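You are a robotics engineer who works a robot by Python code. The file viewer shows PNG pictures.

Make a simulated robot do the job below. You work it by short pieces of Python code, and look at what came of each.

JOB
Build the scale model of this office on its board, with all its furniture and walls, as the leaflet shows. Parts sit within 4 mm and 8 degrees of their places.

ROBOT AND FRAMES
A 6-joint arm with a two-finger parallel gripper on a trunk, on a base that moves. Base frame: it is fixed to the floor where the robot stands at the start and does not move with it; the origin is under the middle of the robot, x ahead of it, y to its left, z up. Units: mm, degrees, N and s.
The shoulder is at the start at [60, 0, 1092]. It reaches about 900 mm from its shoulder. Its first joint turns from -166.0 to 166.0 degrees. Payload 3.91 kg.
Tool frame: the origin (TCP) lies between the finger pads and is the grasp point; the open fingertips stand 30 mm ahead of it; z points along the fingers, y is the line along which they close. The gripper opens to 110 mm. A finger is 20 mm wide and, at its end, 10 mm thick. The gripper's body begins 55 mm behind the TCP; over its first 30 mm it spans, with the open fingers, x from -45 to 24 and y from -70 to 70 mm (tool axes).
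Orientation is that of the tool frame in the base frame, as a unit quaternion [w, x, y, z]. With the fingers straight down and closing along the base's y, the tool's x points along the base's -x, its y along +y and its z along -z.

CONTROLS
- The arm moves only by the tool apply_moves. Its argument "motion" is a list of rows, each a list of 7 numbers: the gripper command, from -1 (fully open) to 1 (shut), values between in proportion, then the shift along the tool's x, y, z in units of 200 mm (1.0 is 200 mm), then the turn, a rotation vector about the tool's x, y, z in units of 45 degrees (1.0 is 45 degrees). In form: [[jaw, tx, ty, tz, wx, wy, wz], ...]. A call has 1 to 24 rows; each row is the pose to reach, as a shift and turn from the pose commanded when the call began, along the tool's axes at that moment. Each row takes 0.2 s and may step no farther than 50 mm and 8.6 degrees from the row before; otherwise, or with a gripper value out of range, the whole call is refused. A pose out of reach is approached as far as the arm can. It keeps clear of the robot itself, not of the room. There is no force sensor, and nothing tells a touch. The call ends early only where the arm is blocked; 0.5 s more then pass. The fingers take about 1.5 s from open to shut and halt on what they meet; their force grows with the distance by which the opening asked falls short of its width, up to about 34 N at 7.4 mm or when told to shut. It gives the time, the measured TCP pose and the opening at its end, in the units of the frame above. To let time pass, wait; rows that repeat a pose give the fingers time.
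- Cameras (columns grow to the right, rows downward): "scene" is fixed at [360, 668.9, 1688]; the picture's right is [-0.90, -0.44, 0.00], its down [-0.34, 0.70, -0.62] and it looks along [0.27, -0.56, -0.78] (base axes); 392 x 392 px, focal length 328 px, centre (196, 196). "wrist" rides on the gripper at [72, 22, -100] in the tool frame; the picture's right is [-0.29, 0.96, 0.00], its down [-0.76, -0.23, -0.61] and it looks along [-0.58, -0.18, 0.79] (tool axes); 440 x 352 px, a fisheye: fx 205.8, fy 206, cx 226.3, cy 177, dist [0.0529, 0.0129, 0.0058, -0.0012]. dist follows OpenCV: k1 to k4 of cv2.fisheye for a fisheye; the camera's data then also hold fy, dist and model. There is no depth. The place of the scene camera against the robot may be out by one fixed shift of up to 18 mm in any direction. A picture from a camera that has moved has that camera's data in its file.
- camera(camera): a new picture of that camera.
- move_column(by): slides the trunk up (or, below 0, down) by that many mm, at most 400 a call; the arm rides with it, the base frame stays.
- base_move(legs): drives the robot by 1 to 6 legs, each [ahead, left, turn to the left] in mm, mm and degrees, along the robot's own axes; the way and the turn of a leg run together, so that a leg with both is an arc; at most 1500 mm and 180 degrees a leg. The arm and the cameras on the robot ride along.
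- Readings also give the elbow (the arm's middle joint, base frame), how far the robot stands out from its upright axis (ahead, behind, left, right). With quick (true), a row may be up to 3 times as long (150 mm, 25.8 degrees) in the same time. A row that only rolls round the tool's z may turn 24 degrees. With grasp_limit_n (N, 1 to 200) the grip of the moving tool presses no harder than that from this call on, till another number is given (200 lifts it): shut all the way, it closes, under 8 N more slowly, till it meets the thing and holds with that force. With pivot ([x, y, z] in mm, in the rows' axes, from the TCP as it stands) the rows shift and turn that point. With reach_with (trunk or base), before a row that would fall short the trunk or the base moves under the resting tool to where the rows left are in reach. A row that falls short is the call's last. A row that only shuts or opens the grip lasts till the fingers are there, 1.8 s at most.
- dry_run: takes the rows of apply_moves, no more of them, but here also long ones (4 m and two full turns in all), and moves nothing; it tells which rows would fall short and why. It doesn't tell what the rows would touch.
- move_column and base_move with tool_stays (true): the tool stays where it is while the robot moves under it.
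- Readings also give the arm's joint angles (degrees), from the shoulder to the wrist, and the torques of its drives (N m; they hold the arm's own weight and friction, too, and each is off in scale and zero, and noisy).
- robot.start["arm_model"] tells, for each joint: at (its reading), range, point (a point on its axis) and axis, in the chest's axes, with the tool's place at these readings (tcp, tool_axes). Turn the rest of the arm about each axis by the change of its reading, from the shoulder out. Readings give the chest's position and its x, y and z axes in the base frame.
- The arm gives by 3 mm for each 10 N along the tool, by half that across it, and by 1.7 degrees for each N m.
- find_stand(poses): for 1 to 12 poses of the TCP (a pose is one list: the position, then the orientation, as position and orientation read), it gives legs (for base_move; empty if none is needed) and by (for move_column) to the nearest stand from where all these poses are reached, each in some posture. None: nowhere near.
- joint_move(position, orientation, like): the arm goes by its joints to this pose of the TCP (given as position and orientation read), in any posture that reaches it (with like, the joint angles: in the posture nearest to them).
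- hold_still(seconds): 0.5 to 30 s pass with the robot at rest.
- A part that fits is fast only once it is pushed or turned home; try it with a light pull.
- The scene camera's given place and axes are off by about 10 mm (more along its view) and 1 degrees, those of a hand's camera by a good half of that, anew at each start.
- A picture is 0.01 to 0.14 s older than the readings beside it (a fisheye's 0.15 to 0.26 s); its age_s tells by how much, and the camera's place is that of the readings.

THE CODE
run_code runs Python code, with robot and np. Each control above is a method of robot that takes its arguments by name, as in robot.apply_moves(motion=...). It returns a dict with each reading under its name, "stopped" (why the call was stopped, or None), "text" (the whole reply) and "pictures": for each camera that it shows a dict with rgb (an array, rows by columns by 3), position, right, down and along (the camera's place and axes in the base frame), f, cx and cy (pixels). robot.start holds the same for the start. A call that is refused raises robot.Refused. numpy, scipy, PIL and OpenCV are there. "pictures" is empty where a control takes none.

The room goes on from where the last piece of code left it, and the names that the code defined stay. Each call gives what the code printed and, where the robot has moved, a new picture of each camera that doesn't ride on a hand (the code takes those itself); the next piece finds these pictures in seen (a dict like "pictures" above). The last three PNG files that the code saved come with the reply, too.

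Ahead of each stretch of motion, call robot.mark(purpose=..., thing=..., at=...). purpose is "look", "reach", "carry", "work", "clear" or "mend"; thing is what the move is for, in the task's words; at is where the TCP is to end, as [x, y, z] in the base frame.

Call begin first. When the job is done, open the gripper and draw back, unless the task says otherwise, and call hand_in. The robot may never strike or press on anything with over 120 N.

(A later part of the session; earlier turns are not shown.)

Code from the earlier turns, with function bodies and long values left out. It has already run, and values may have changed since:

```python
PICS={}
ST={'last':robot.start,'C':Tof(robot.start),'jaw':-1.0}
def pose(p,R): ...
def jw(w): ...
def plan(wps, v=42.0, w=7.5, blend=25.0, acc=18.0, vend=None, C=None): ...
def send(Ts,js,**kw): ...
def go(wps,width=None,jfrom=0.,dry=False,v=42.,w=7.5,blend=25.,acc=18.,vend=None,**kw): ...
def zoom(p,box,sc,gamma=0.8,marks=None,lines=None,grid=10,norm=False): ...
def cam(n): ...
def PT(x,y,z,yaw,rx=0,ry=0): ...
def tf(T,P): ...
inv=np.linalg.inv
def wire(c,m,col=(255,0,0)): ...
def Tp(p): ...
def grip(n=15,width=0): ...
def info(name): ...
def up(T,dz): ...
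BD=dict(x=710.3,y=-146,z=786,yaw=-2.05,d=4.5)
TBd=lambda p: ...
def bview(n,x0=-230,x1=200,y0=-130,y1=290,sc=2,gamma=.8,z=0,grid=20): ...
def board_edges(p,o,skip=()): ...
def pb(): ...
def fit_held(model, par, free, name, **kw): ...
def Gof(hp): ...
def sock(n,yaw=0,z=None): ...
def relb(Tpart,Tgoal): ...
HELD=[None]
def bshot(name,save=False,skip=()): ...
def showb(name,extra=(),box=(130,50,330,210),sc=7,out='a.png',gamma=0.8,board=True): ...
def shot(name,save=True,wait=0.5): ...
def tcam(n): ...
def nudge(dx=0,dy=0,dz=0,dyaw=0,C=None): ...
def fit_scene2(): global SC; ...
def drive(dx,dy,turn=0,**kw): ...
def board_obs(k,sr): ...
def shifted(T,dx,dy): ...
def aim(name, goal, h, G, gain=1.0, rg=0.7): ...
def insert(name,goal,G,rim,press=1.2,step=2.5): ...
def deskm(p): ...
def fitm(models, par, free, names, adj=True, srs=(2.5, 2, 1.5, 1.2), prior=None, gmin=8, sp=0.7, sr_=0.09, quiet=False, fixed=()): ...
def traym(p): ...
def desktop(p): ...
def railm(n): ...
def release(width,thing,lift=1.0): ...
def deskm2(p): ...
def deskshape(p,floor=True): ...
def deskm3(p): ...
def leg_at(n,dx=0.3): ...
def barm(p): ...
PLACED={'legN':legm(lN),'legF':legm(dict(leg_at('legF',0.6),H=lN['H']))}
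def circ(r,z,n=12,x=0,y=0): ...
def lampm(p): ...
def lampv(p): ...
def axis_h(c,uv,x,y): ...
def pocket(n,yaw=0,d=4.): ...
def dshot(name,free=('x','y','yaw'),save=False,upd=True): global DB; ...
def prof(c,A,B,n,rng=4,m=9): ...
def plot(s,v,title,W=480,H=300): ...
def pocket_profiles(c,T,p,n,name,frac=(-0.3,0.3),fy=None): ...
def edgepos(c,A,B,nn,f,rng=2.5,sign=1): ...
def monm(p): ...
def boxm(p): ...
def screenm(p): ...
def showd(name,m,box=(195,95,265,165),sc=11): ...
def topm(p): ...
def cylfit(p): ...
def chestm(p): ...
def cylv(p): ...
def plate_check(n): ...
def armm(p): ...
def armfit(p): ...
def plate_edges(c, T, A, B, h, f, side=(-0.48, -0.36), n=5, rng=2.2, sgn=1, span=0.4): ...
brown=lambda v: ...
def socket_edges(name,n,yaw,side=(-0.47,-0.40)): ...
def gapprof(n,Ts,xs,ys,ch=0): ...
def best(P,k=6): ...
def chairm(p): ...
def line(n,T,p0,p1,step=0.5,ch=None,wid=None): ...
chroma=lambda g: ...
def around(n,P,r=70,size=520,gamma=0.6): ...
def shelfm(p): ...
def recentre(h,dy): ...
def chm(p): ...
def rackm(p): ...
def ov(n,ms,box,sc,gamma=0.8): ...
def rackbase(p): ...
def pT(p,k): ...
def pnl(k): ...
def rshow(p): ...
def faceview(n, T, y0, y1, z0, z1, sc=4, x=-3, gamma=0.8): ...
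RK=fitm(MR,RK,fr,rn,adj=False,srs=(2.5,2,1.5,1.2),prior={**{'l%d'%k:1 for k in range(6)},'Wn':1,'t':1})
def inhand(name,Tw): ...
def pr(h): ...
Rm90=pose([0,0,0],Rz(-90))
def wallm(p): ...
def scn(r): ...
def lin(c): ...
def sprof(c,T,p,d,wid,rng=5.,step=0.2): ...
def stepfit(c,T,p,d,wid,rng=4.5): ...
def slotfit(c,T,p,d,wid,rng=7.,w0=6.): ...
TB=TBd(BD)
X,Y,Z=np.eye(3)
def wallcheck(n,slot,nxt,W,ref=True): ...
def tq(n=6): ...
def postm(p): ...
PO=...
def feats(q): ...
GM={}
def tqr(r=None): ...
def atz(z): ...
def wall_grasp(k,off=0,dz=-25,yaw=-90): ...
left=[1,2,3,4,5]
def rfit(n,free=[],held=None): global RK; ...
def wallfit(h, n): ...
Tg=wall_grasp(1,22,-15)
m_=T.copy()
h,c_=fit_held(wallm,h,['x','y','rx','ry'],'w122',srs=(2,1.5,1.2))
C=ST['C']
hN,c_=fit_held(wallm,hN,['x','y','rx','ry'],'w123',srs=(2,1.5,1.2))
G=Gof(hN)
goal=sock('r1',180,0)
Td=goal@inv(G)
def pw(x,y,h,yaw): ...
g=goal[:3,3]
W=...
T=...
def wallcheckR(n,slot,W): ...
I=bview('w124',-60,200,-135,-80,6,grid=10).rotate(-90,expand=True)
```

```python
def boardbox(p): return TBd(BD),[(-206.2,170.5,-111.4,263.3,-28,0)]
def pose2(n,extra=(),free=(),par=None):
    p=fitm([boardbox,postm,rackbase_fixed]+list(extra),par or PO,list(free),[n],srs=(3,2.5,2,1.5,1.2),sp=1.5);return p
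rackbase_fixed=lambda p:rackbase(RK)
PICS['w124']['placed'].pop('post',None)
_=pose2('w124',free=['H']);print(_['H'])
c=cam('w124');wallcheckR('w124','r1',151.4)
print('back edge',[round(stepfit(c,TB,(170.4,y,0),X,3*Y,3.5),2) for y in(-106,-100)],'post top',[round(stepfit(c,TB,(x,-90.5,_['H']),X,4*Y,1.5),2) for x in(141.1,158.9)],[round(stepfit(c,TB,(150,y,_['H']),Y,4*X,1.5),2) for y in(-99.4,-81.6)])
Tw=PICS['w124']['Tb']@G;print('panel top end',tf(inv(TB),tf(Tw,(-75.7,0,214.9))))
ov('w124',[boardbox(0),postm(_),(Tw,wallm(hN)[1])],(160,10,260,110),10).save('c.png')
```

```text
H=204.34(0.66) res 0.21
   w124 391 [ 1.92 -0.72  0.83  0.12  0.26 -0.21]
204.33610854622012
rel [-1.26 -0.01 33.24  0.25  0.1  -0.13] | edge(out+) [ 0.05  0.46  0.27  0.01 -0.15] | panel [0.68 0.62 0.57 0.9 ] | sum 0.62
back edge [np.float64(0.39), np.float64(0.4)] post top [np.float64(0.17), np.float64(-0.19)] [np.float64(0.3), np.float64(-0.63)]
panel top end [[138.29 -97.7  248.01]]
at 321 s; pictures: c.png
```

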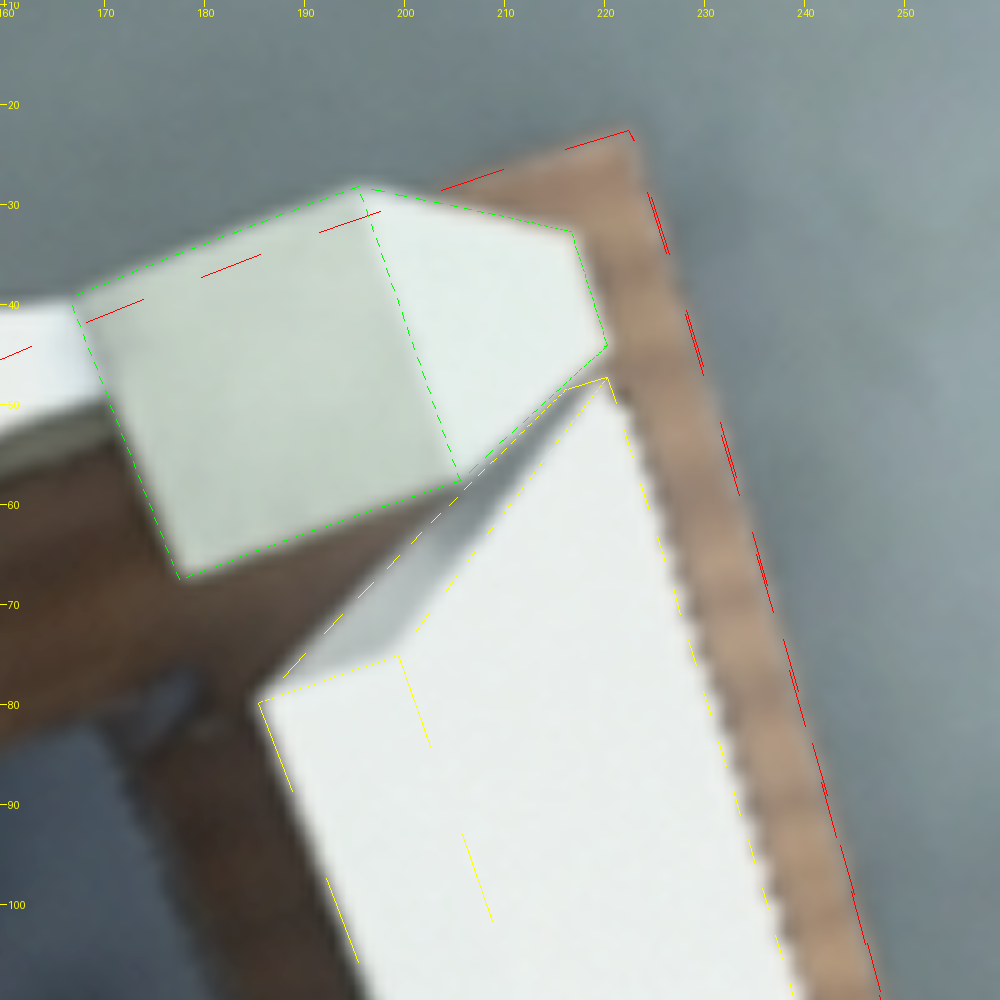

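```python
PO['H']=202.;PLACED.pop('post');hN.update(x=hN['x']-0.45);G=Gof(hN);HELD[0]=(G,wallm(hN)[1])
T=nudge(0.9,0.0,-7,0.08);m_=T.copy();m_[2,3]+=3.5
send([m_,T],[ST['jaw']]*2)
def rshot(n,slot,W):
    p=shot(n,False);p['held']=HELD[0];p['placed']=dict(PLACED);pose2(n);tqr();r=wallcheckR(n,slot,W);c=cam(n)
    print('back edge',[round(stepfit(c,TB,(170.4,y,0),X,3*Y,3.5),2) for y in(-106,-100)])
    x=BD[slot+'_x'];bview(n,x-W/2-25,x+W/2+45,-125,-85,7,grid=10).rotate(-90,expand=True).save(n+'r.png')
rshot('w125','r1',151.4)
```

```text
t 321.9 pos [790.0, -245.3, 1011.9] err [ 0.69 -0.12 -3.31] rot [ 0.14 -0.23  0.05] w 5.2 stop None 
   q [18.7, 63.0, 0.0, 43.3, 0.4, 73.7, 163.1] tq [0.2, -23.2, -0.4, -7.24, -0.08, 0.03, -0.01] chest [138.3, -48.5, 1150.4]
 res 0.27
   w125 401 [ 2.79 -1.34  0.9   0.19  0.28 -0.22]
   j1 0.20 j2 -0.46 j4 -0.16 j5 -0.09 j6 0.02
rel [ 0.06 -0.48 25.98  0.29  0.14 -0.1 ] | edge(out+) [0.51 0.55 0.48 0.35 0.43] | panel [0.82 0.73 0.7  0.97] | sum 0.78
back edge [np.float64(0.03), np.float64(0.08)]
at 322 s; pictures: scene, w125r.png
```

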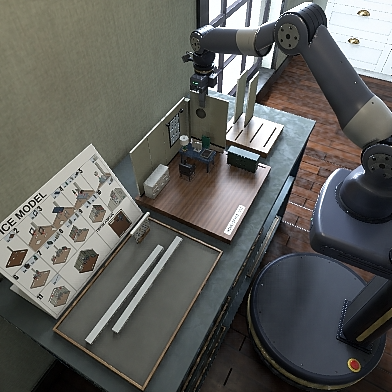

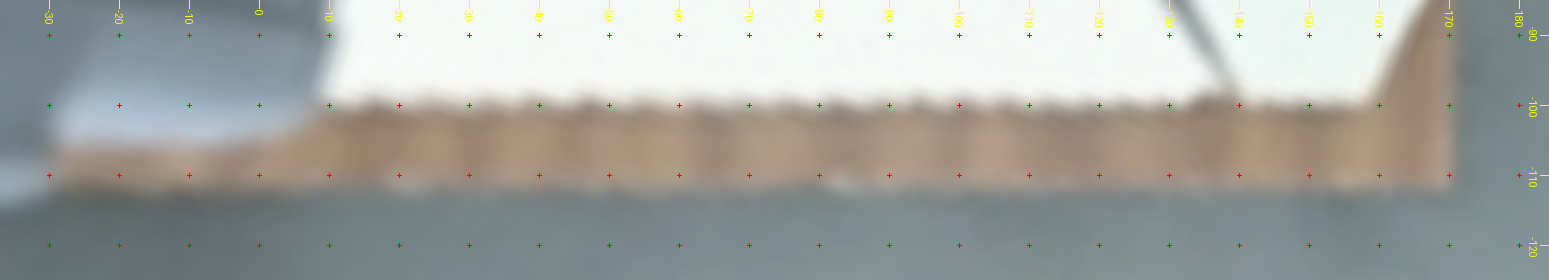

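```python
a=ST['C']
send([up(a,z) for z in(-2.5,-5,-8,-11)],[ST['jaw']]*4);tqr()
r=ST['last'];f=feats(np.array(r['joint angles']))[0];load=r['joint torques'][1]-f@GM[1]
if load<1.2:
    send([up(a,z) for z in(-15,-19,-23,-26,-27.5)],[ST['jaw']]*5);tqr()
rshot('w126','r1',151.4)
```

```text
t 323.5 pos [789.7, -246.7, 1004.6] err [ 0.39 -1.52  0.39] rot [ 0.14 -0.23  0.05] w 5.2 stop None 
   q [18.7, 63.7, 0.0, 43.6, 0.4, 72.6, 163.1] tq [0.37, -23.36, -0.37, -6.92, -0.08, -0.09, -0.04] chest [138.3, -48.5, 1150.4]
   j1 0.37 j2 -0.08 j4 0.01 j5 -0.08 j6 -0.09
t 324.9 pos [790.7, -246.6, 987.9] err [ 1.39 -1.42  0.19] rot [ 0.14 -0.11  0.05] w 5.2 stop None 
   q [18.7, 65.0, 0.0, 43.9, 0.4, 71.1, 163.1] tq [0.15, -20.55, -0.36, -6.21, -0.46, 0.14, 0.04] chest [138.1, -48.3, 1150.5]
   j1 0.15 j2 2.85 j4 0.63 j5 -0.46 j6 0.14
 res 0.25
   w126 421 [ 2.18 -0.58  0.17  0.11  0.28 -0.25]
   j1 0.53 j2 2.13 j4 1.22 j5 -0.29 j6 -0.06
rel [ 0.21 -0.26  0.68  0.26  0.16 -0.08] | edge(out+) [0.49 0.18 0.53 0.09 0.18] | panel [-0.15 -0.24 -0.17  0.01] | sum -0.08
back edge [np.float64(0.1), np.float64(0.06)]
at 325 s; pictures: scene, w126r.png
```

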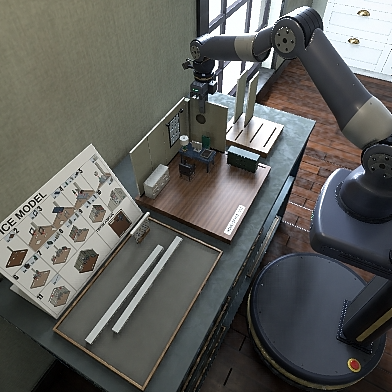

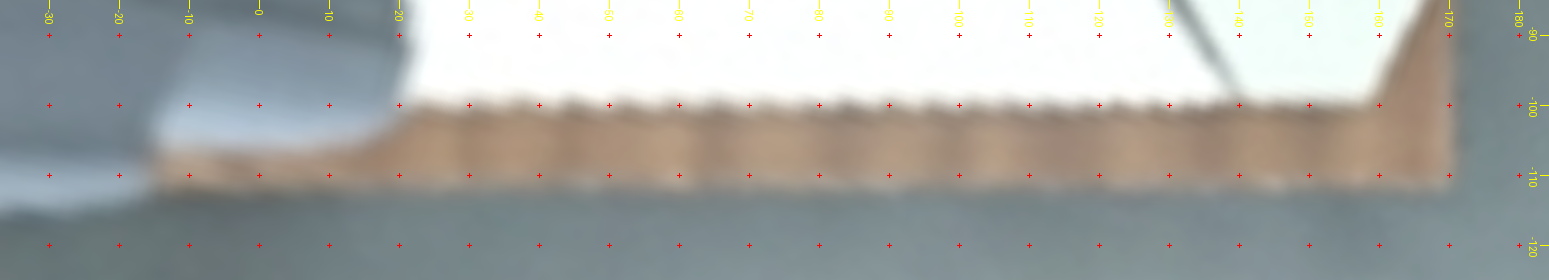

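```python
PLACED['r1']=(goal.copy(),wallm(hN)[1]);HELD[0]=None;left.remove(1)
release(26,'clock wall panel',lift=1.5)
Tg=wall_grasp(5,8);robot.mark(purpose='reach',thing='narrow wall panel',at=list(Tg[:3,3].round()))
C=ST['C']
go([up(C,62),up(Tg,74)],width=30,jfrom=0.3,v=45,w=8.3,blend=8)
shot('w127',False);info('w127')
rfit('w127',['y5','l5','y3','l3'])
ov('w127',[rackbase(RK)]+[pnl(k)(RK) for k in left],(80,0,330,220),4).save('d.png')
```

```text
t 326.2 pos [789.8, -245.7, 989.0] err [ 0.49 -0.52 -0.21] rot [ 0.14 -0.11  0.17] w 26.3 stop None 
   q [18.7, 64.8, 0.0, 44.3, 0.4, 70.9, 163.0] tq [0.29, -23.49, -0.41, -7.07, -0.14, 0.06, -0.01] chest [138.3, -48.4, 1150.4]
t 329.5 pos [730.7, -469.3, 1051.5] err [-0.51 -0.49 -1.35] rot [-0.24  0.09 -0.02] w 30.3 stop None 
   q [38.3, 74.5, 0.0, 13.7, -0.2, 91.6, 54.5] tq [-0.16, -25.6, -0.35, -7.2, -0.15, -0.11, 0.0] chest [138.1, -49.0, 1150.4]
w127 fused-cmd [ 0.06 -1.01 -1.61] [-0.29  0.02 -0.08]
y5=-49.90(0.33) l5=-0.15(0.08) y3=-50.32(0.28) l3=-0.16(0.09) res 0.25
   w127 401 [ 0.58  0.6   0.59 -0.1   0.05 -0.04]
at 330 s; pictures: scene, d.png
```

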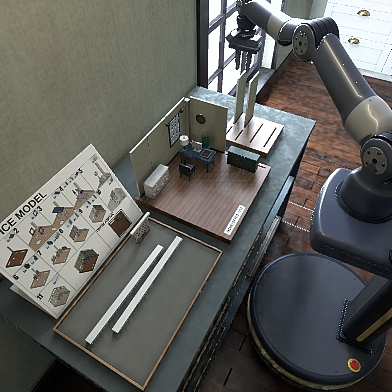

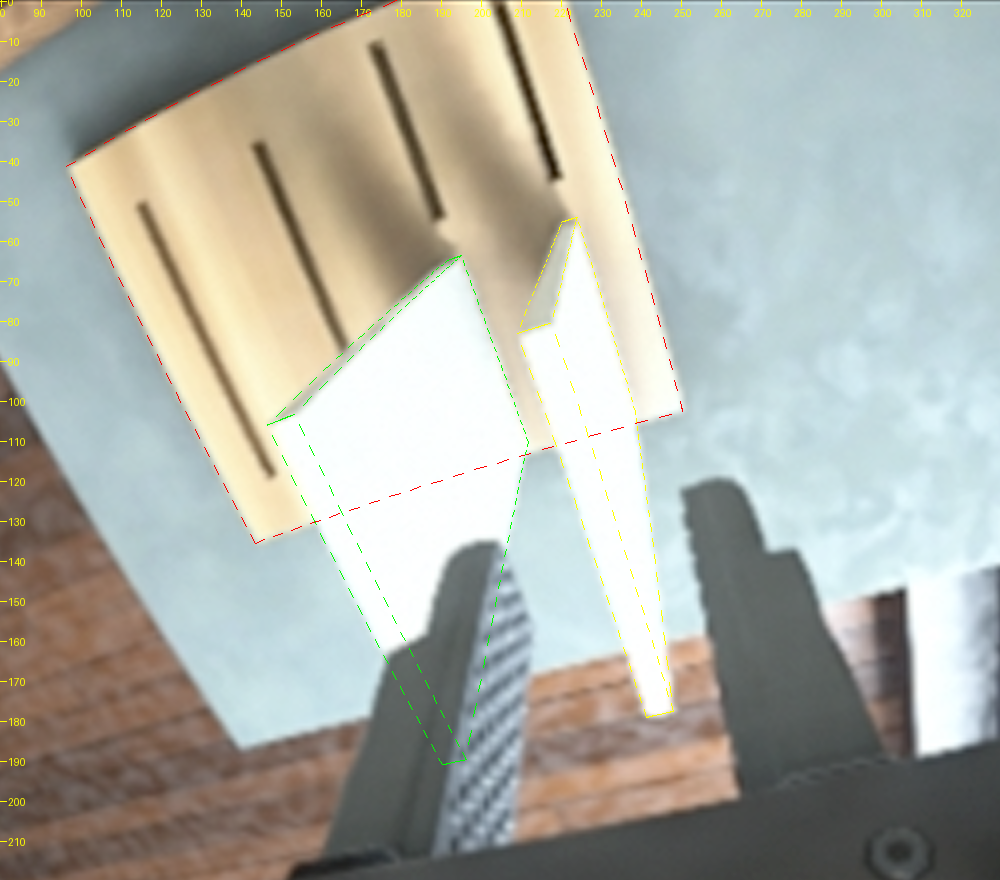

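```python
Tg=wall_grasp(5,7)
T=aim('w127',Tg,0,np.eye(4),0.6);m_=T.copy();m_[2,3]+=55
go([m_,T],width=22,v=28,blend=10)
shot('w128',False);info('w128');rfit('w128',['l5'])
h=inhand('w128',pT(RK,5)@Rm90);pr(h);h.update(W=88.4,t=5.8,H=214.9)
h,c_=fit_held(wallm,h,['x','y','rx','ry'],'w128',srs=(2,1.5,1.2));off=tf(Tp(h),(-7,0,185))[0];print('at pads',off)
ov(c_,[wallm(h)],(170,30,270,200),5).save('c.png')
```

```text
t 331.3 pos [731.5, -470.0, 978.6] err [ 0.66 -1.65 -1.27] rot [ 0.13  0.12 -0.19] w 22.0 stop None 
   q [38.4, 78.2, 0.0, 18.5, 0.3, 83.6, 54.5] tq [0.76, -25.83, -0.25, -7.13, -0.04, -0.09, -0.1] chest [138.1, -49.1, 1150.4]
w128 fused-cmd [-0.09 -1.73 -1.29] [ 0.1   0.1  -0.17]
l5=-0.18(0.05) res 0.3
   w128 431 [ 0.5   1.37  1.23 -0.13  0.09 -0.08]
{'x': 7.56, 'y': 0.97, 'z': -190.79, 'yaw': 0.16, 'rx': 0.33, 'ry': -0.25}
x=6.97(0.53) y=0.76(0.24) rx=0.27(0.07) ry=-0.02(0.16) n [165] res 0.1255570454383748
at pads [-0.08 -0.14 -5.8 ]
at 332 s; pictures: scene, c.png
```

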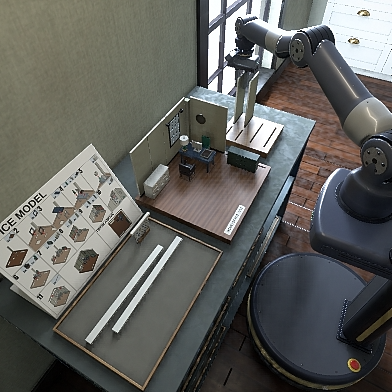

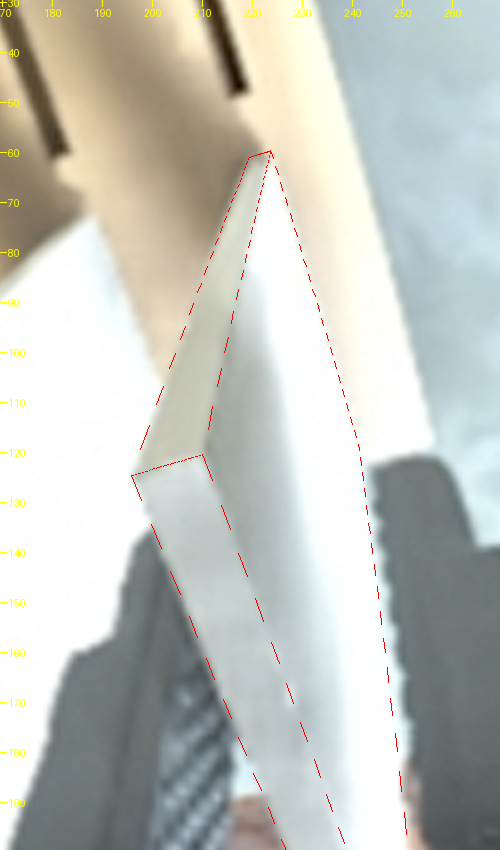

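```python
grip(34)
shot('w129',False);info('w129');rfit('w129',held=5)
hN=inhand('w129',pT(RK,5)@Rm90);pr(hN);hN.update(W=88.4,t=5.8,H=214.9)
hN,c_=fit_held(wallm,hN,['x','y','rx','ry'],'w129',srs=(2,1.5,1.2));hN['yaw']=0.0
wallfit(hN,'w129')
hN.update(y=0.8,rx=0.2,x=hN['x']+0.4,ry=hN['ry']-0.1)
G=Gof(hN);HELD[0]=(G,wallm(hN)[1]);goal=sock('r2',180,0);Td=goal@inv(G);print(Td.round(2))
g=goal[:3,3]
robot.mark(purpose='carry',thing='narrow wall panel',at=list(Td[:3,3].round()))
W=[up(ST['C'],46),pw(730,-395,52,-100),pw(690,-320,52,-145),pw(g[0]-9,g[1]-16,48,-182),up(shifted(goal,-5,-0.5),35)@inv(G)]
for T,_ in plan(W,30.,7.,12.,12.,None):
    P=T@G;print(tf(P,(-44,0,0))[0].round(),tf(P,(44,0,0))[0].round())
go(W,blend=12,v=30,acc=12,w=7,dry=True)
```

```text
t 332.6 pos [731.9, -470.1, 978.7] err [ 1.06 -1.75 -1.17] rot [ 0.29  0.12 -0.19] w 5.5 stop None 
   q [38.4, 78.4, 0.0, 18.1, 0.3, 83.8, 54.5] tq [0.55, -25.58, -0.38, -7.05, -0.05, -0.01, -0.04] chest [138.1, -49.1, 1150.4]
w129 fused-cmd [ 0.35 -1.58 -1.3 ] [ 0.21  0.12 -0.17]
 res 0.21
   w129 313 [ 0.04  1.15  0.71 -0.09  0.09 -0.04]
{'x': 7.95, 'y': 1.08, 'z': -190.24, 'yaw': 0.12, 'rx': 0.35, 'ry': -0.39}
x=7.68(0.55) y=0.31(0.24) rx=0.00(0.07) ry=-0.15(0.15) n [134] res 0.11874088578524725
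{'top_end': 0.09, 'top_f': -0.23, 'top_b': -0.22, 'bot': [-0.08, -0.15, -0.16, -0.26], 'vb': [0.91, -0.78, 0.22, 0.1, -1.04], 'vf': [0.65, -0.11, -0.13, -0.57, -0.28], 'bend': 2.45}
[[   1.     -0.03    0.    656.34]
 [  -0.03   -1.      0.   -240.66]
 [   0.     -0.     -1.    978.48]
 [   0.      0.      0.      1.  ]]
[ 733. -432.  801.] [ 729. -520.  801.]
[ 733. -432.  825.] [ 729. -519.  825.]
[ 735. -408.  837.] [ 727. -496.  837.]
[ 736. -379.  839.] [ 725. -466.  839.]
[ 737. -351.  841.] [ 720. -437.  841.]
[ 736. -340.  841.] [ 709. -423.  841.]
[ 735. -330.  841.] [ 698. -410.  841.]
[ 733. -321.  841.] [ 687. -396.  841.]
[ 732. -313.  841.] [ 676. -381.  841.]
[ 729. -305.  841.] [ 666. -366.  841.]
[ 727. -297.  841.] [ 657. -350.  841.]
[ 721. -290.  840.] [ 645. -334.  840.]
[ 714. -283.  839.] [ 633. -317.  839.]
[ 707. -276.  839.] [ 622. -301.  839.]
[ 699. -269.  838.] [ 612. -283.  838.]
[ 690. -262.  837.] [ 602. -266.  837.]
[ 686. -251.  831.] [ 598. -248.  831.]
[ 688. -242.  823.] [ 600. -239.  823.]
18 rows every row is in reach
at 333 s; pictures: scene
```

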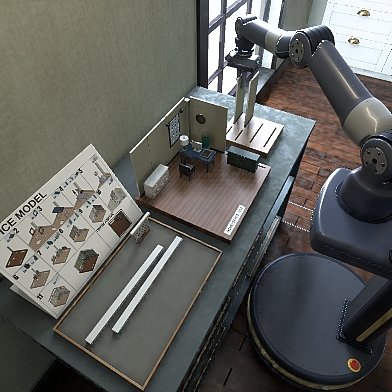

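```python
go(W,blend=12,v=30,acc=12,w=7)
rshot('w130','r2',88.4);wallfit(hN,'w130')
c=cam('w130');Tw=PICS['w130']['Tb']@G
ov('w130',[boardbox(0),postm(PO),(Tw,wallm(hN)[1]),PLACED['r1']],(100,0,340,200),5).save('c.png')
```

```text
t 337.5 pos [653.4, -240.5, 1014.4] err [2.07 0.49 0.92] rot [-0.08  0.26 -0.21] w 5.5 stop None 
   q [23.1, 44.3, 0.0, 79.7, 0.2, 55.9, 159.0] tq [0.82, -18.48, -0.4, -6.13, -0.11, 0.06, -0.1] chest [137.9, -48.4, 1150.4]
 res 0.17
   w130 457 [-0.4  -0.4  -0.32  0.14  0.01  0.12]
   j1 0.18 j2 -0.50 j4 -0.13 j5 -0.08 j6 -0.04
rel [-4.39 -1.03 35.62  0.03  0.23 -0.06] | edge(out+) [ 0.13  0.14  0.15  0.49 -0.15] | panel [1.23 1.37 1.32 1.24] | sum 2.17
back edge [np.float64(0.0), np.float64(0.0)]
{'top_end': -0.91, 'top_f': 0.11, 'top_b': -0.92, 'bot': [1.17, 1.34, 1.18, 0.86], 'vb': [-1.41, -1.35, -1.08, -1.31, -1.19], 'vf': [3.2, 2.54, 2.28, 1.58, 0.04], 'bend': 1.03}
at 338 s; pictures: scene, w130r.png, c.png
```

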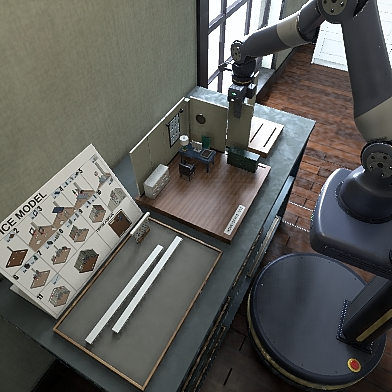

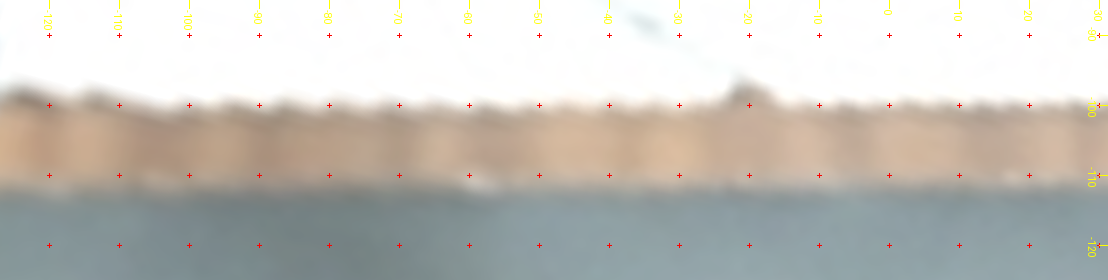

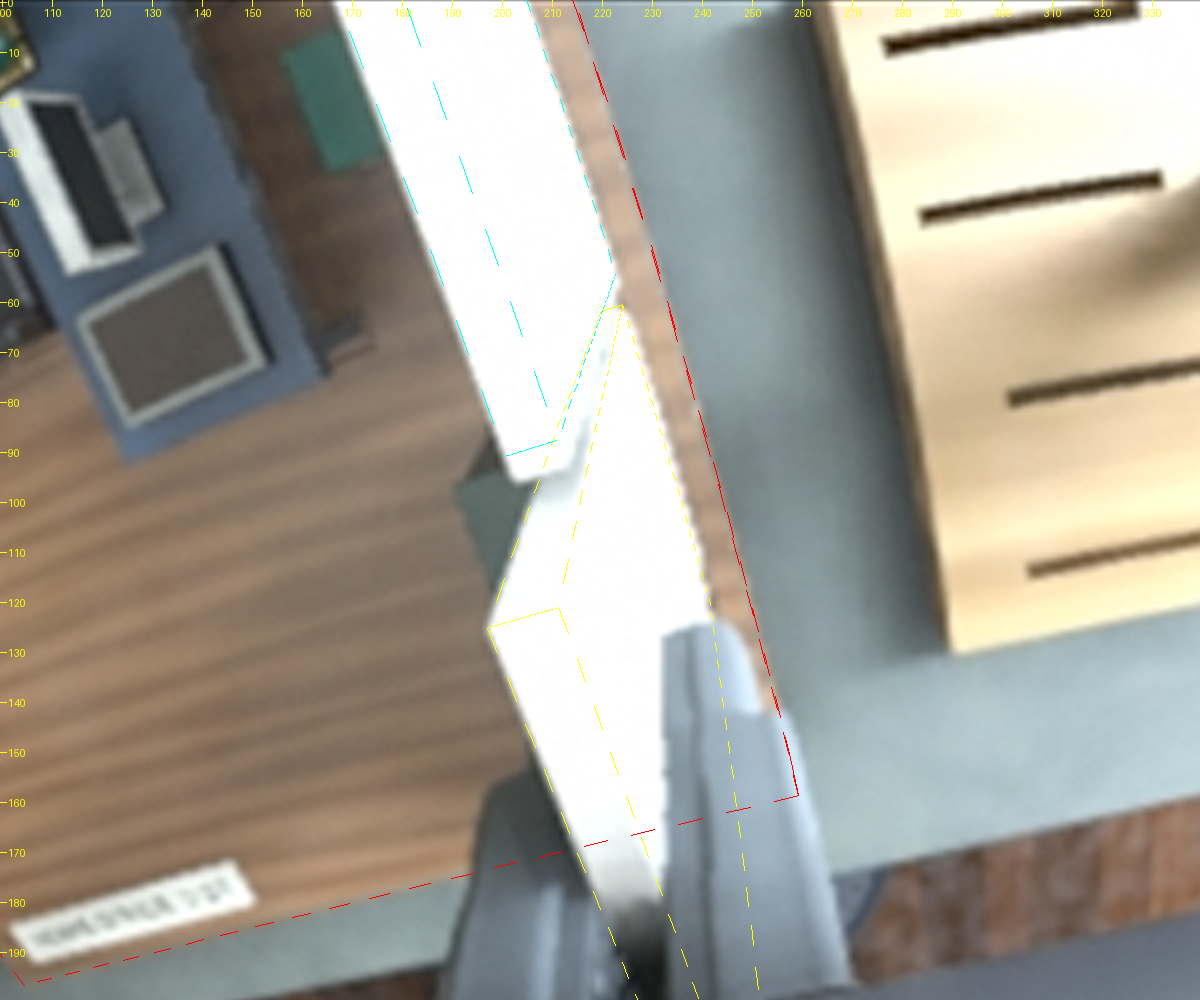

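```python
c=cam('w130');L=wire(c,(TB,[],board_edges(BD,tf(inv(TB),c['position'])[0])))
for k in('desk','box','monitor','shelf','chair','r1'): L+=wire(c,PLACED[k],(0,255,0))
L+=wire(c,rackbase(RK),(255,255,0))
zoom(c,(80,0,400,220),4.5,1.0,lines=L).save('c.png');print(tf(inv(TB),c['position']))
c=cam('w126');L=wire(c,(TB,[],board_edges(BD,tf(inv(TB),c['position'])[0])))
for k in('desk','box','monitor','b1','r1'): L+=wire(c,PLACED[k],(0,255,0))
L+=wire(c,rackbase(RK),(255,255,0))+wire(c,postm(PO),(0,255,255))
zoom(c,(80,0,400,230),4.5,1.0,lines=L).save('d.png')
```

```text
[[   9.68 -115.56  323.01]]
at 338 s; pictures: c.png, d.png
```

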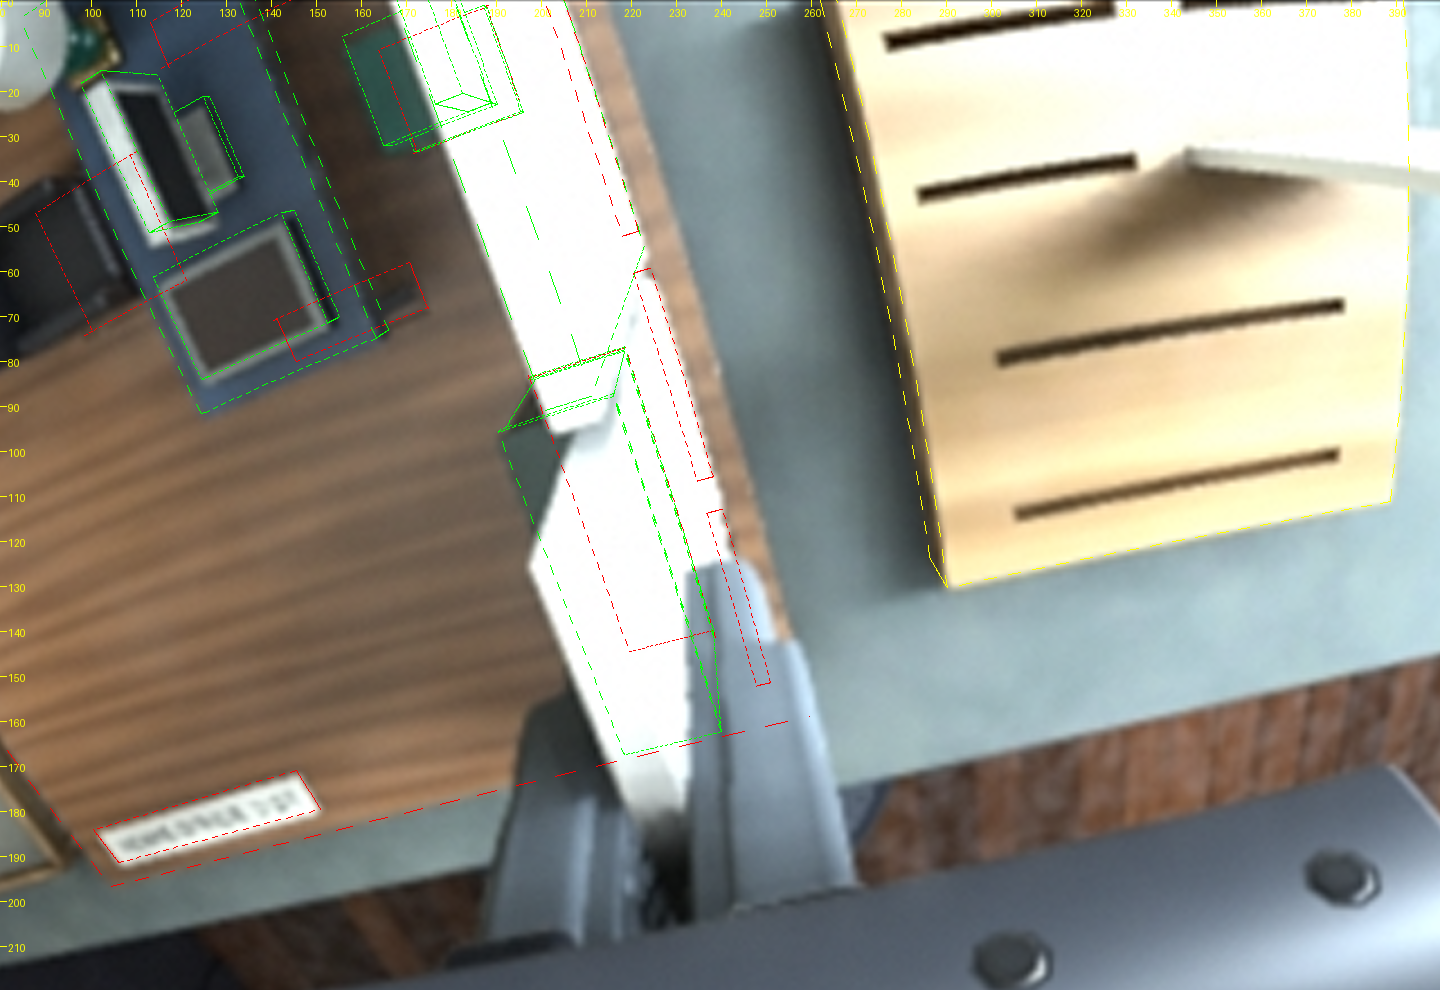

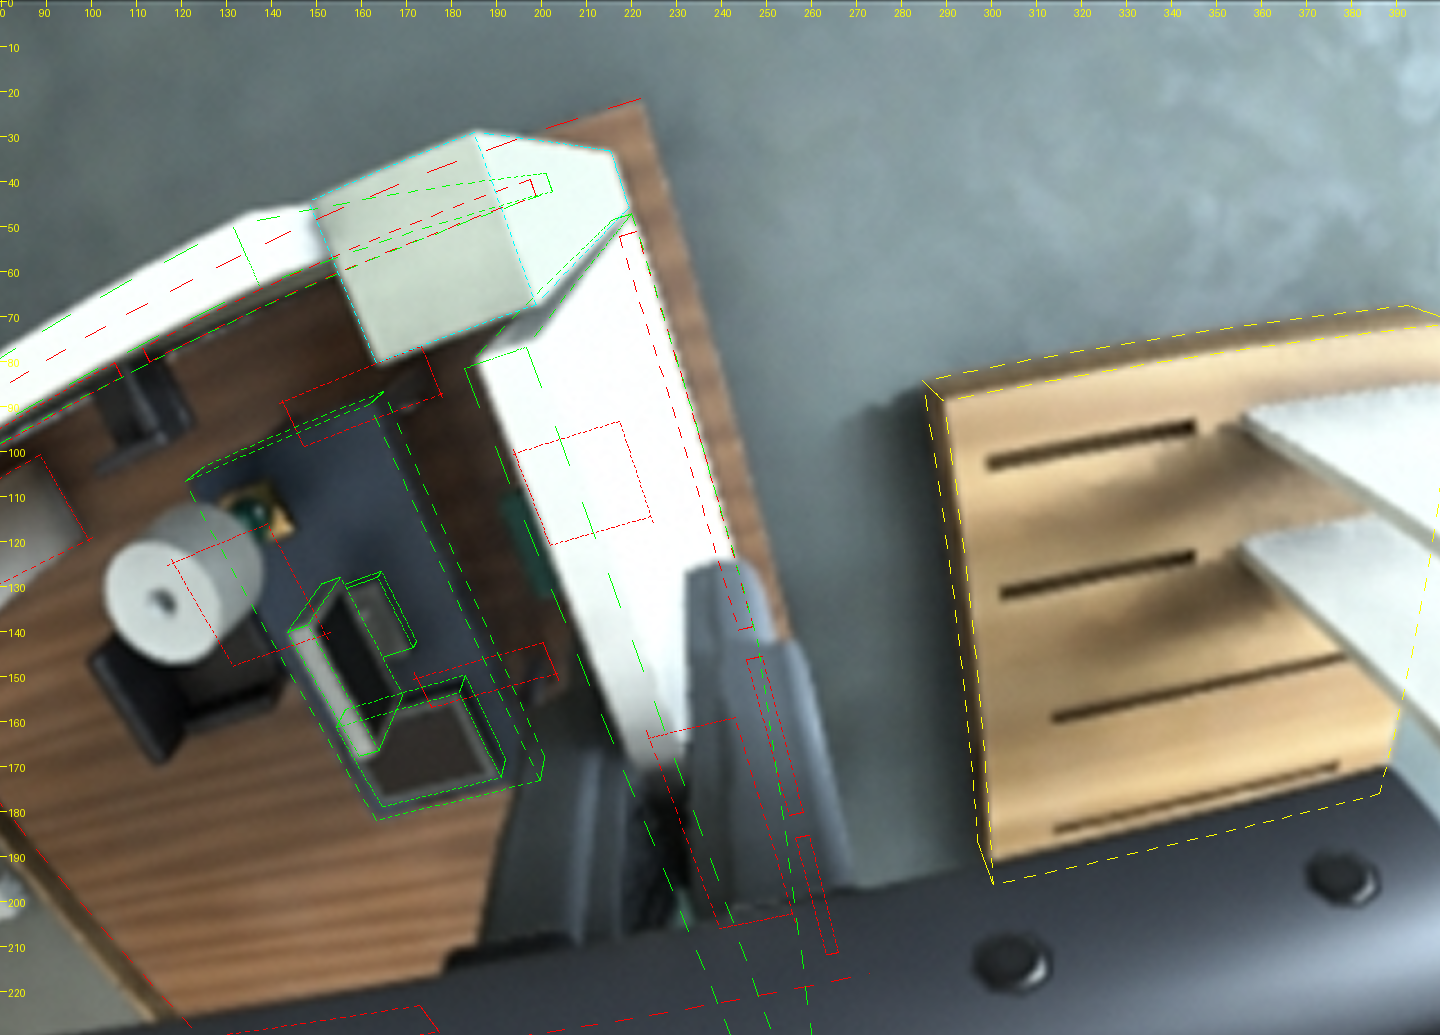

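```python
labm=lambda p:(TBd(BD),[],[((BD['lab_x']+a*BD['lab_a']/2,BD['lab_y']+b*BD['lab_b']/2,0),(BD['lab_x']+c_*BD['lab_a']/2,BD['lab_y']+d*BD['lab_b']/2,0)) for a,b,c_,d in((-1,-1,1,-1),(1,-1,1,1),(1,1,-1,1),(-1,1,-1,-1))])
def pm(k): return lambda p:PLACED[k]
def pose3(n,keys=('desk','shelf'),rack=False):
    pl=PICS[n]['placed'];PICS[n]['placed']={k:v for k,v in pl.items() if k not in keys}
    fitm([boardbox,labm]+[pm(k) for k in keys]+([rackbase_fixed] if rack else []),PO,[],[n],srs=(3,2.5,2,1.5,1.2),sp=1.5);PICS[n]['placed']=pl
def gapR(n,prev,Wp,W):
    c=cam(n);xe=BD[prev+'_x']-Wp/2;e=stepfit(c,TB,(xe-1.5,-95.3,214.9),X,0.8*Y,3.5)+xe-1.5
    Tw=PICS[n]['Tb']@G;h=relb(Tw,goal)[2];q=tf(inv(TB),tf(Tw,(-W/2,0,214.9-h)))[0]
    print('prev end %.2f (model %.2f) held end %.2f gap at top %.2f'%(e,xe,q[0],e-q[0]))
gapR('w130','r1',151.4,88.4)
pose3('w130');wallcheckR('w130','r2',88.4);gapR('w130','r1',151.4,88.4)
pose3('w130',('desk','shelf','box','monitor','chair'));wallcheckR('w130','r2',88.4);gapR('w130','r1',151.4,88.4)
c=cam('w130');L=wire(c,(TB,[],board_edges(BD,tf(inv(TB),c['position'])[0])))
for k in('desk','box','monitor','shelf','chair','r1'): L+=wire(c,PLACED[k],(0,255,0))
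L+=wire(c,rackbase(RK),(255,255,0))
zoom(c,(80,0,400,220),4.5,1.0,lines=L).save('c.png')
```

```text
prev end -15.17 (model -12.21) held end -17.39 gap at top 2.22
 res 0.17
   w130 386 [ 1.1   0.19  0.17  0.   -0.    0.01]
rel [-2.86 -0.83 36.11 -0.1   0.21 -0.18] | edge(out+) [ 0.17  0.1   0.1   0.37 -0.24] | panel [1.23 1.37 1.32 1.24] | sum 2.01
prev end -13.70 (model -12.21) held end -15.91 gap at top 2.21
 res 0.23
   w130 506 [ 1.47 -0.53  0.02  0.1   0.01  0.01]
rel [-2.51 -1.22 35.97 -0.01  0.23 -0.17] | edge(out+) [0.52 0.44 0.44 0.71 0.11] | panel [1.23 1.37 1.32 1.24] | sum 2.06
prev end -13.23 (model -12.21) held end -15.52 gap at top 2.29
at 338 s; pictures: c.png
```

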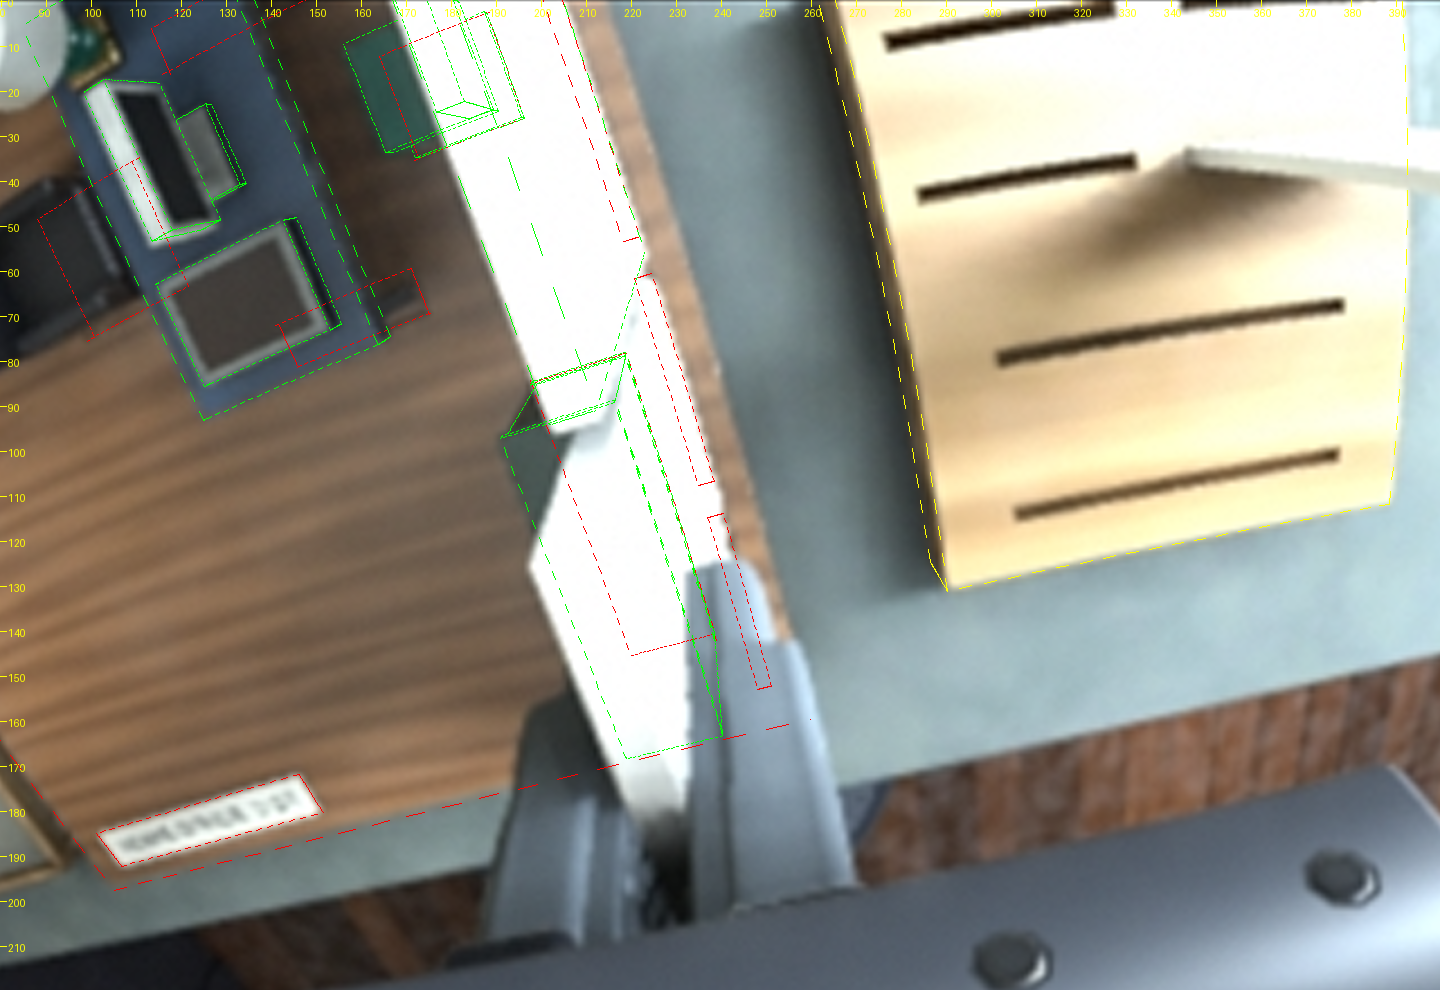

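```python
def refR(n,prev,Wp):
    c=cam(n);x0=BD[prev+'_x']-Wp/2
    v=np.array([-stepfit(c,TB,(x,-96.6-2.85,0),Y,7*X,4) for x in(x0+12,x0+27,x0+42)]);e=np.array([-stepfit(c,TB,(x,-111.4,0),Y,10*X,3.5) for x in(x0+12,x0+27,x0+42)])
    print('neighbour sum',(v-e).round(2));return np.median(v-e)
refR('w130','r1',152.8)
T=aim('w130',shifted(goal,-0.1,-0.5),26.5,G,0.8,rg=0.8)
m_=T.copy();m_[2,3]=(T[2,3]+ST['C'][2,3])/2
go([m_,T],v=10,blend=3)
def rshot(n,slot,W,prev,Wp,keys=('desk','shelf','box','monitor','chair')):
    p=shot(n,False);p['held']=HELD[0];p['placed']=dict(PLACED);pose3(n,keys);tqr();r=wallcheckR(n,slot,W);refR(n,prev,Wp);gapR(n,prev,Wp,W)
    x=BD[slot+'_x'];bview(n,x-W/2-25,x+W/2+45,-125,-85,7,grid=10).rotate(-90,expand=True).save(n+'r.png')
rshot('w131','r2',88.4,'r1',152.8)
```

```text
neighbour sum [0.41 0.28 0.26]
t 338.6 pos [653.8, -239.7, 1002.3] err [ 1.01  0.76 -1.74] rot [ 0.03 -0.02 -0.24] w 5.5 stop None 
   q [23.2, 45.1, 0.0, 80.1, 0.6, 54.3, 158.7] tq [-0.28, -18.04, -0.41, -5.84, -0.03, -0.13, -0.02] chest [137.9, -48.5, 1150.4]
 res 0.23
   w131 510 [ 1.92 -0.8   0.57  0.15  0.02 -0.03]
   j1 0.33 j2 -0.26 j4 0.12 j5 -0.06 j6 -0.07
rel [-0.64  0.46 26.04  0.22 -0.18 -0.16] | edge(out+) [0.48 0.35 0.38 0.3  0.2 ] | panel [0.69 0.83 0.9  0.84] | sum 0.03
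neighbour sum [-0.08  0.17  0.18]
prev end -12.88 (model -12.91) held end -14.94 gap at top 2.06
at 339 s; pictures: scene, w131r.png
```

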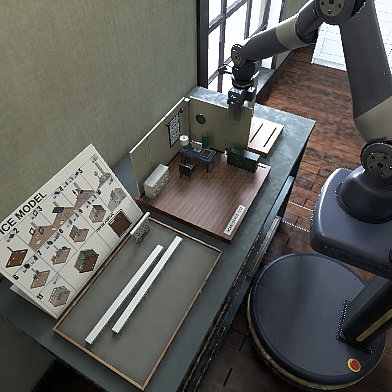

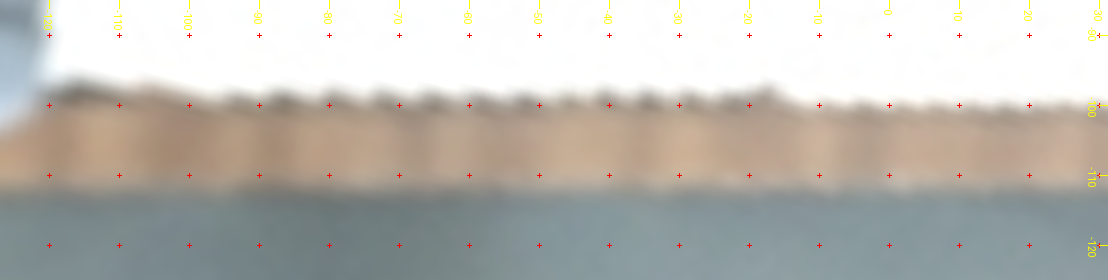

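```python
def load():
    r=ST['last'];return r['joint torques'][1]-feats(np.array(r['joint angles']))[0]@GM[1]
def wall_in(a,h):
    send([a]+[up(a,z) for z in(-2.5,-5,-8,-11)],[ST['jaw']]*5);tqr()
    if load()<1.0:
        send([up(a,z) for z in(-15,-19,-23,-h,-h-1.5)],[ST['jaw']]*5);tqr()
wall_in(nudge(0.45,-0.5,0,0.1),26)
rshot('w132','r2',88.4,'r1',152.8)
```

```text
t 340.5 pos [654.4, -244.1, 992.1] err [ 1.18 -3.12 -0.94] rot [ 0.25 -0.37 -0.22] w 5.5 stop None 
   q [23.7, 46.4, 0.0, 80.5, 1.1, 52.5, 157.7] tq [0.65, -16.96, -0.36, -5.38, -0.78, 0.18, 0.08] chest [137.9, -48.3, 1150.4]
   j1 0.65 j2 1.08 j4 0.27 j5 -0.78 j6 0.18
 res 0.24
   w132 481 [ 1.22  0.04  0.51  0.16  0.09 -0.02]
   j1 1.20 j2 0.33 j4 0.36 j5 -0.61 j6 0.08
rel [-0.16 -1.1  12.94  0.42 -0.37 -0.02] | edge(out+) [0.57 0.48 0.82 0.83 0.27] | panel [-0.04  0.03 -0.04 -0.06] | sum 0.49
neighbour sum [-0.22 -0.05 -0.36]
prev end -12.94 (model -12.91) held end -15.19 gap at top 2.25
at 341 s; pictures: scene, w132r.png
```

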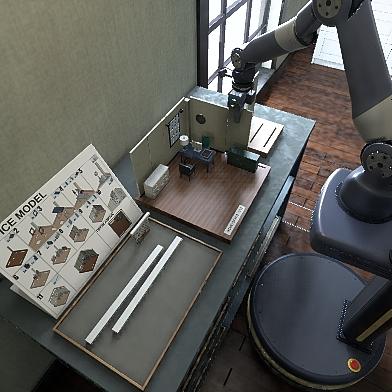

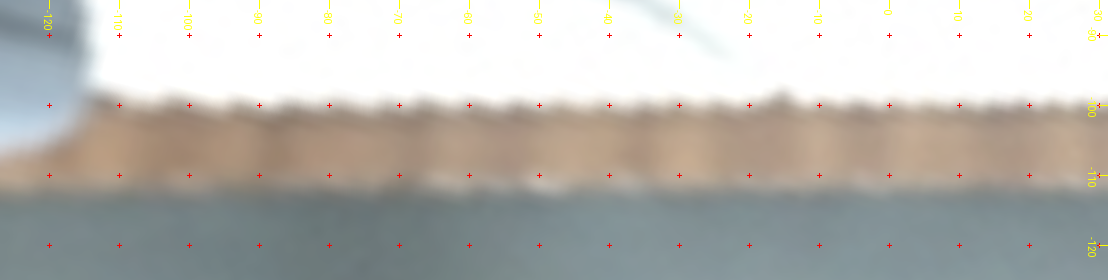

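```python
a=nudge(0.2,1.3,0,0)
send([up(a,z) for z in(-3,-7,-11,-13,-14.8)],[ST['jaw']]*5);tqr()
rshot('w133','r2',88.4,'r1',152.8)
```

```text
t 342.2 pos [654.0, -240.3, 979.2] err [ 0.53 -0.61  0.96] rot [-0.09 -0.02 -0.45] w 5.5 stop None 
   q [23.0, 47.8, 0.0, 80.6, 0.2, 51.1, 158.9] tq [0.13, -16.58, -0.32, -4.21, -0.3, 0.17, 0.0] chest [137.8, -48.3, 1150.5]
   j1 0.13 j2 1.68 j4 1.31 j5 -0.30 j6 0.17
 res 0.21
   w133 509 [ 1.86 -0.42  0.32  0.06  0.07  0.04]
   j1 0.49 j2 1.78 j4 1.37 j5 -0.19 j6 0.16
rel [-0.31 -0.47  0.9  -0.08 -0.13 -0.12] | edge(out+) [0.25 0.21 0.02 0.14 0.1 ] | panel [-0.49 -0.41 -0.3  -0.43] | sum -0.09
neighbour sum [-0.06  0.02 -0.25]
prev end -15.02 (model -12.91) held end -14.51 gap at top -0.51
at 343 s; pictures: scene, w133r.png
```

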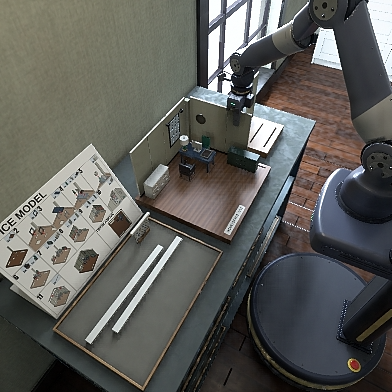

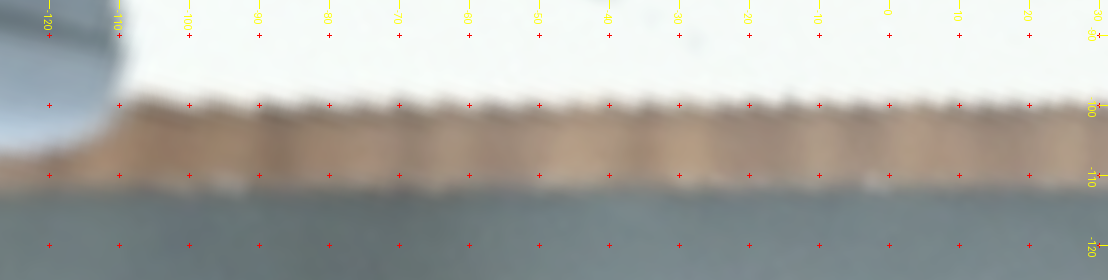

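```python
PLACED['r2']=(goal.copy(),wallm(hN)[1]);HELD[0]=None;left.remove(5)
PLACED['r1']=(PLACED['r1'][0],[(-76.4,76.4,-2.9,2.9,0,214.9)]);PLACED['b1']=(PLACED['b1'][0],[(-76.4,76.4,-2.9,2.9,0,214.9)])
release(26,'narrow wall panel',lift=2)
Tg=wall_grasp(3,5);robot.mark(purpose='reach',thing='narrow wall panel',at=list(Tg[:3,3].round()))
C=ST['C']
go([up(C,72),up(Tg,74)],width=30,jfrom=0.3,v=45,w=8.3,blend=8)
shot('w134',False);info('w134')
rfit('w134',['y3','l3'])
ov('w134',[rackbase(RK)]+[pnl(k)(RK) for k in left],(100,0,330,220),4).save('d.png')
```

```text
t 343.5 pos [652.0, -240.5, 978.4] err [-1.47 -0.81 -1.84] rot [-0.08  0.1  -0.45] w 26.8 stop None 
   q [23.0, 47.8, 0.0, 80.7, 0.2, 51.0, 158.9] tq [0.02, -18.79, -0.43, -5.16, -0.09, -0.05, 0.02] chest [137.9, -48.4, 1150.4]
t 347.3 pos [678.3, -468.8, 1051.5] err [-2.53 -0.33 -1.35] rot [ 0.08 -0.08 -0.34] w 30.4 stop None 
   q [41.2, 63.5, 0.0, 35.4, 0.1, 81.1, 51.9] tq [0.05, -23.86, -0.28, -7.08, -0.07, -0.07, 0.01] chest [137.9, -49.0, 1150.4]
w134 fused-cmd [-1.95 -1.16 -1.9 ] [ 0.13 -0.08 -0.38]
y3=-50.07(0.35) l3=-0.12(0.09) res 0.2
   w134 311 [ 0.41  0.56  1.12 -0.06  0.05 -0.05]
at 348 s; pictures: scene, d.png
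```

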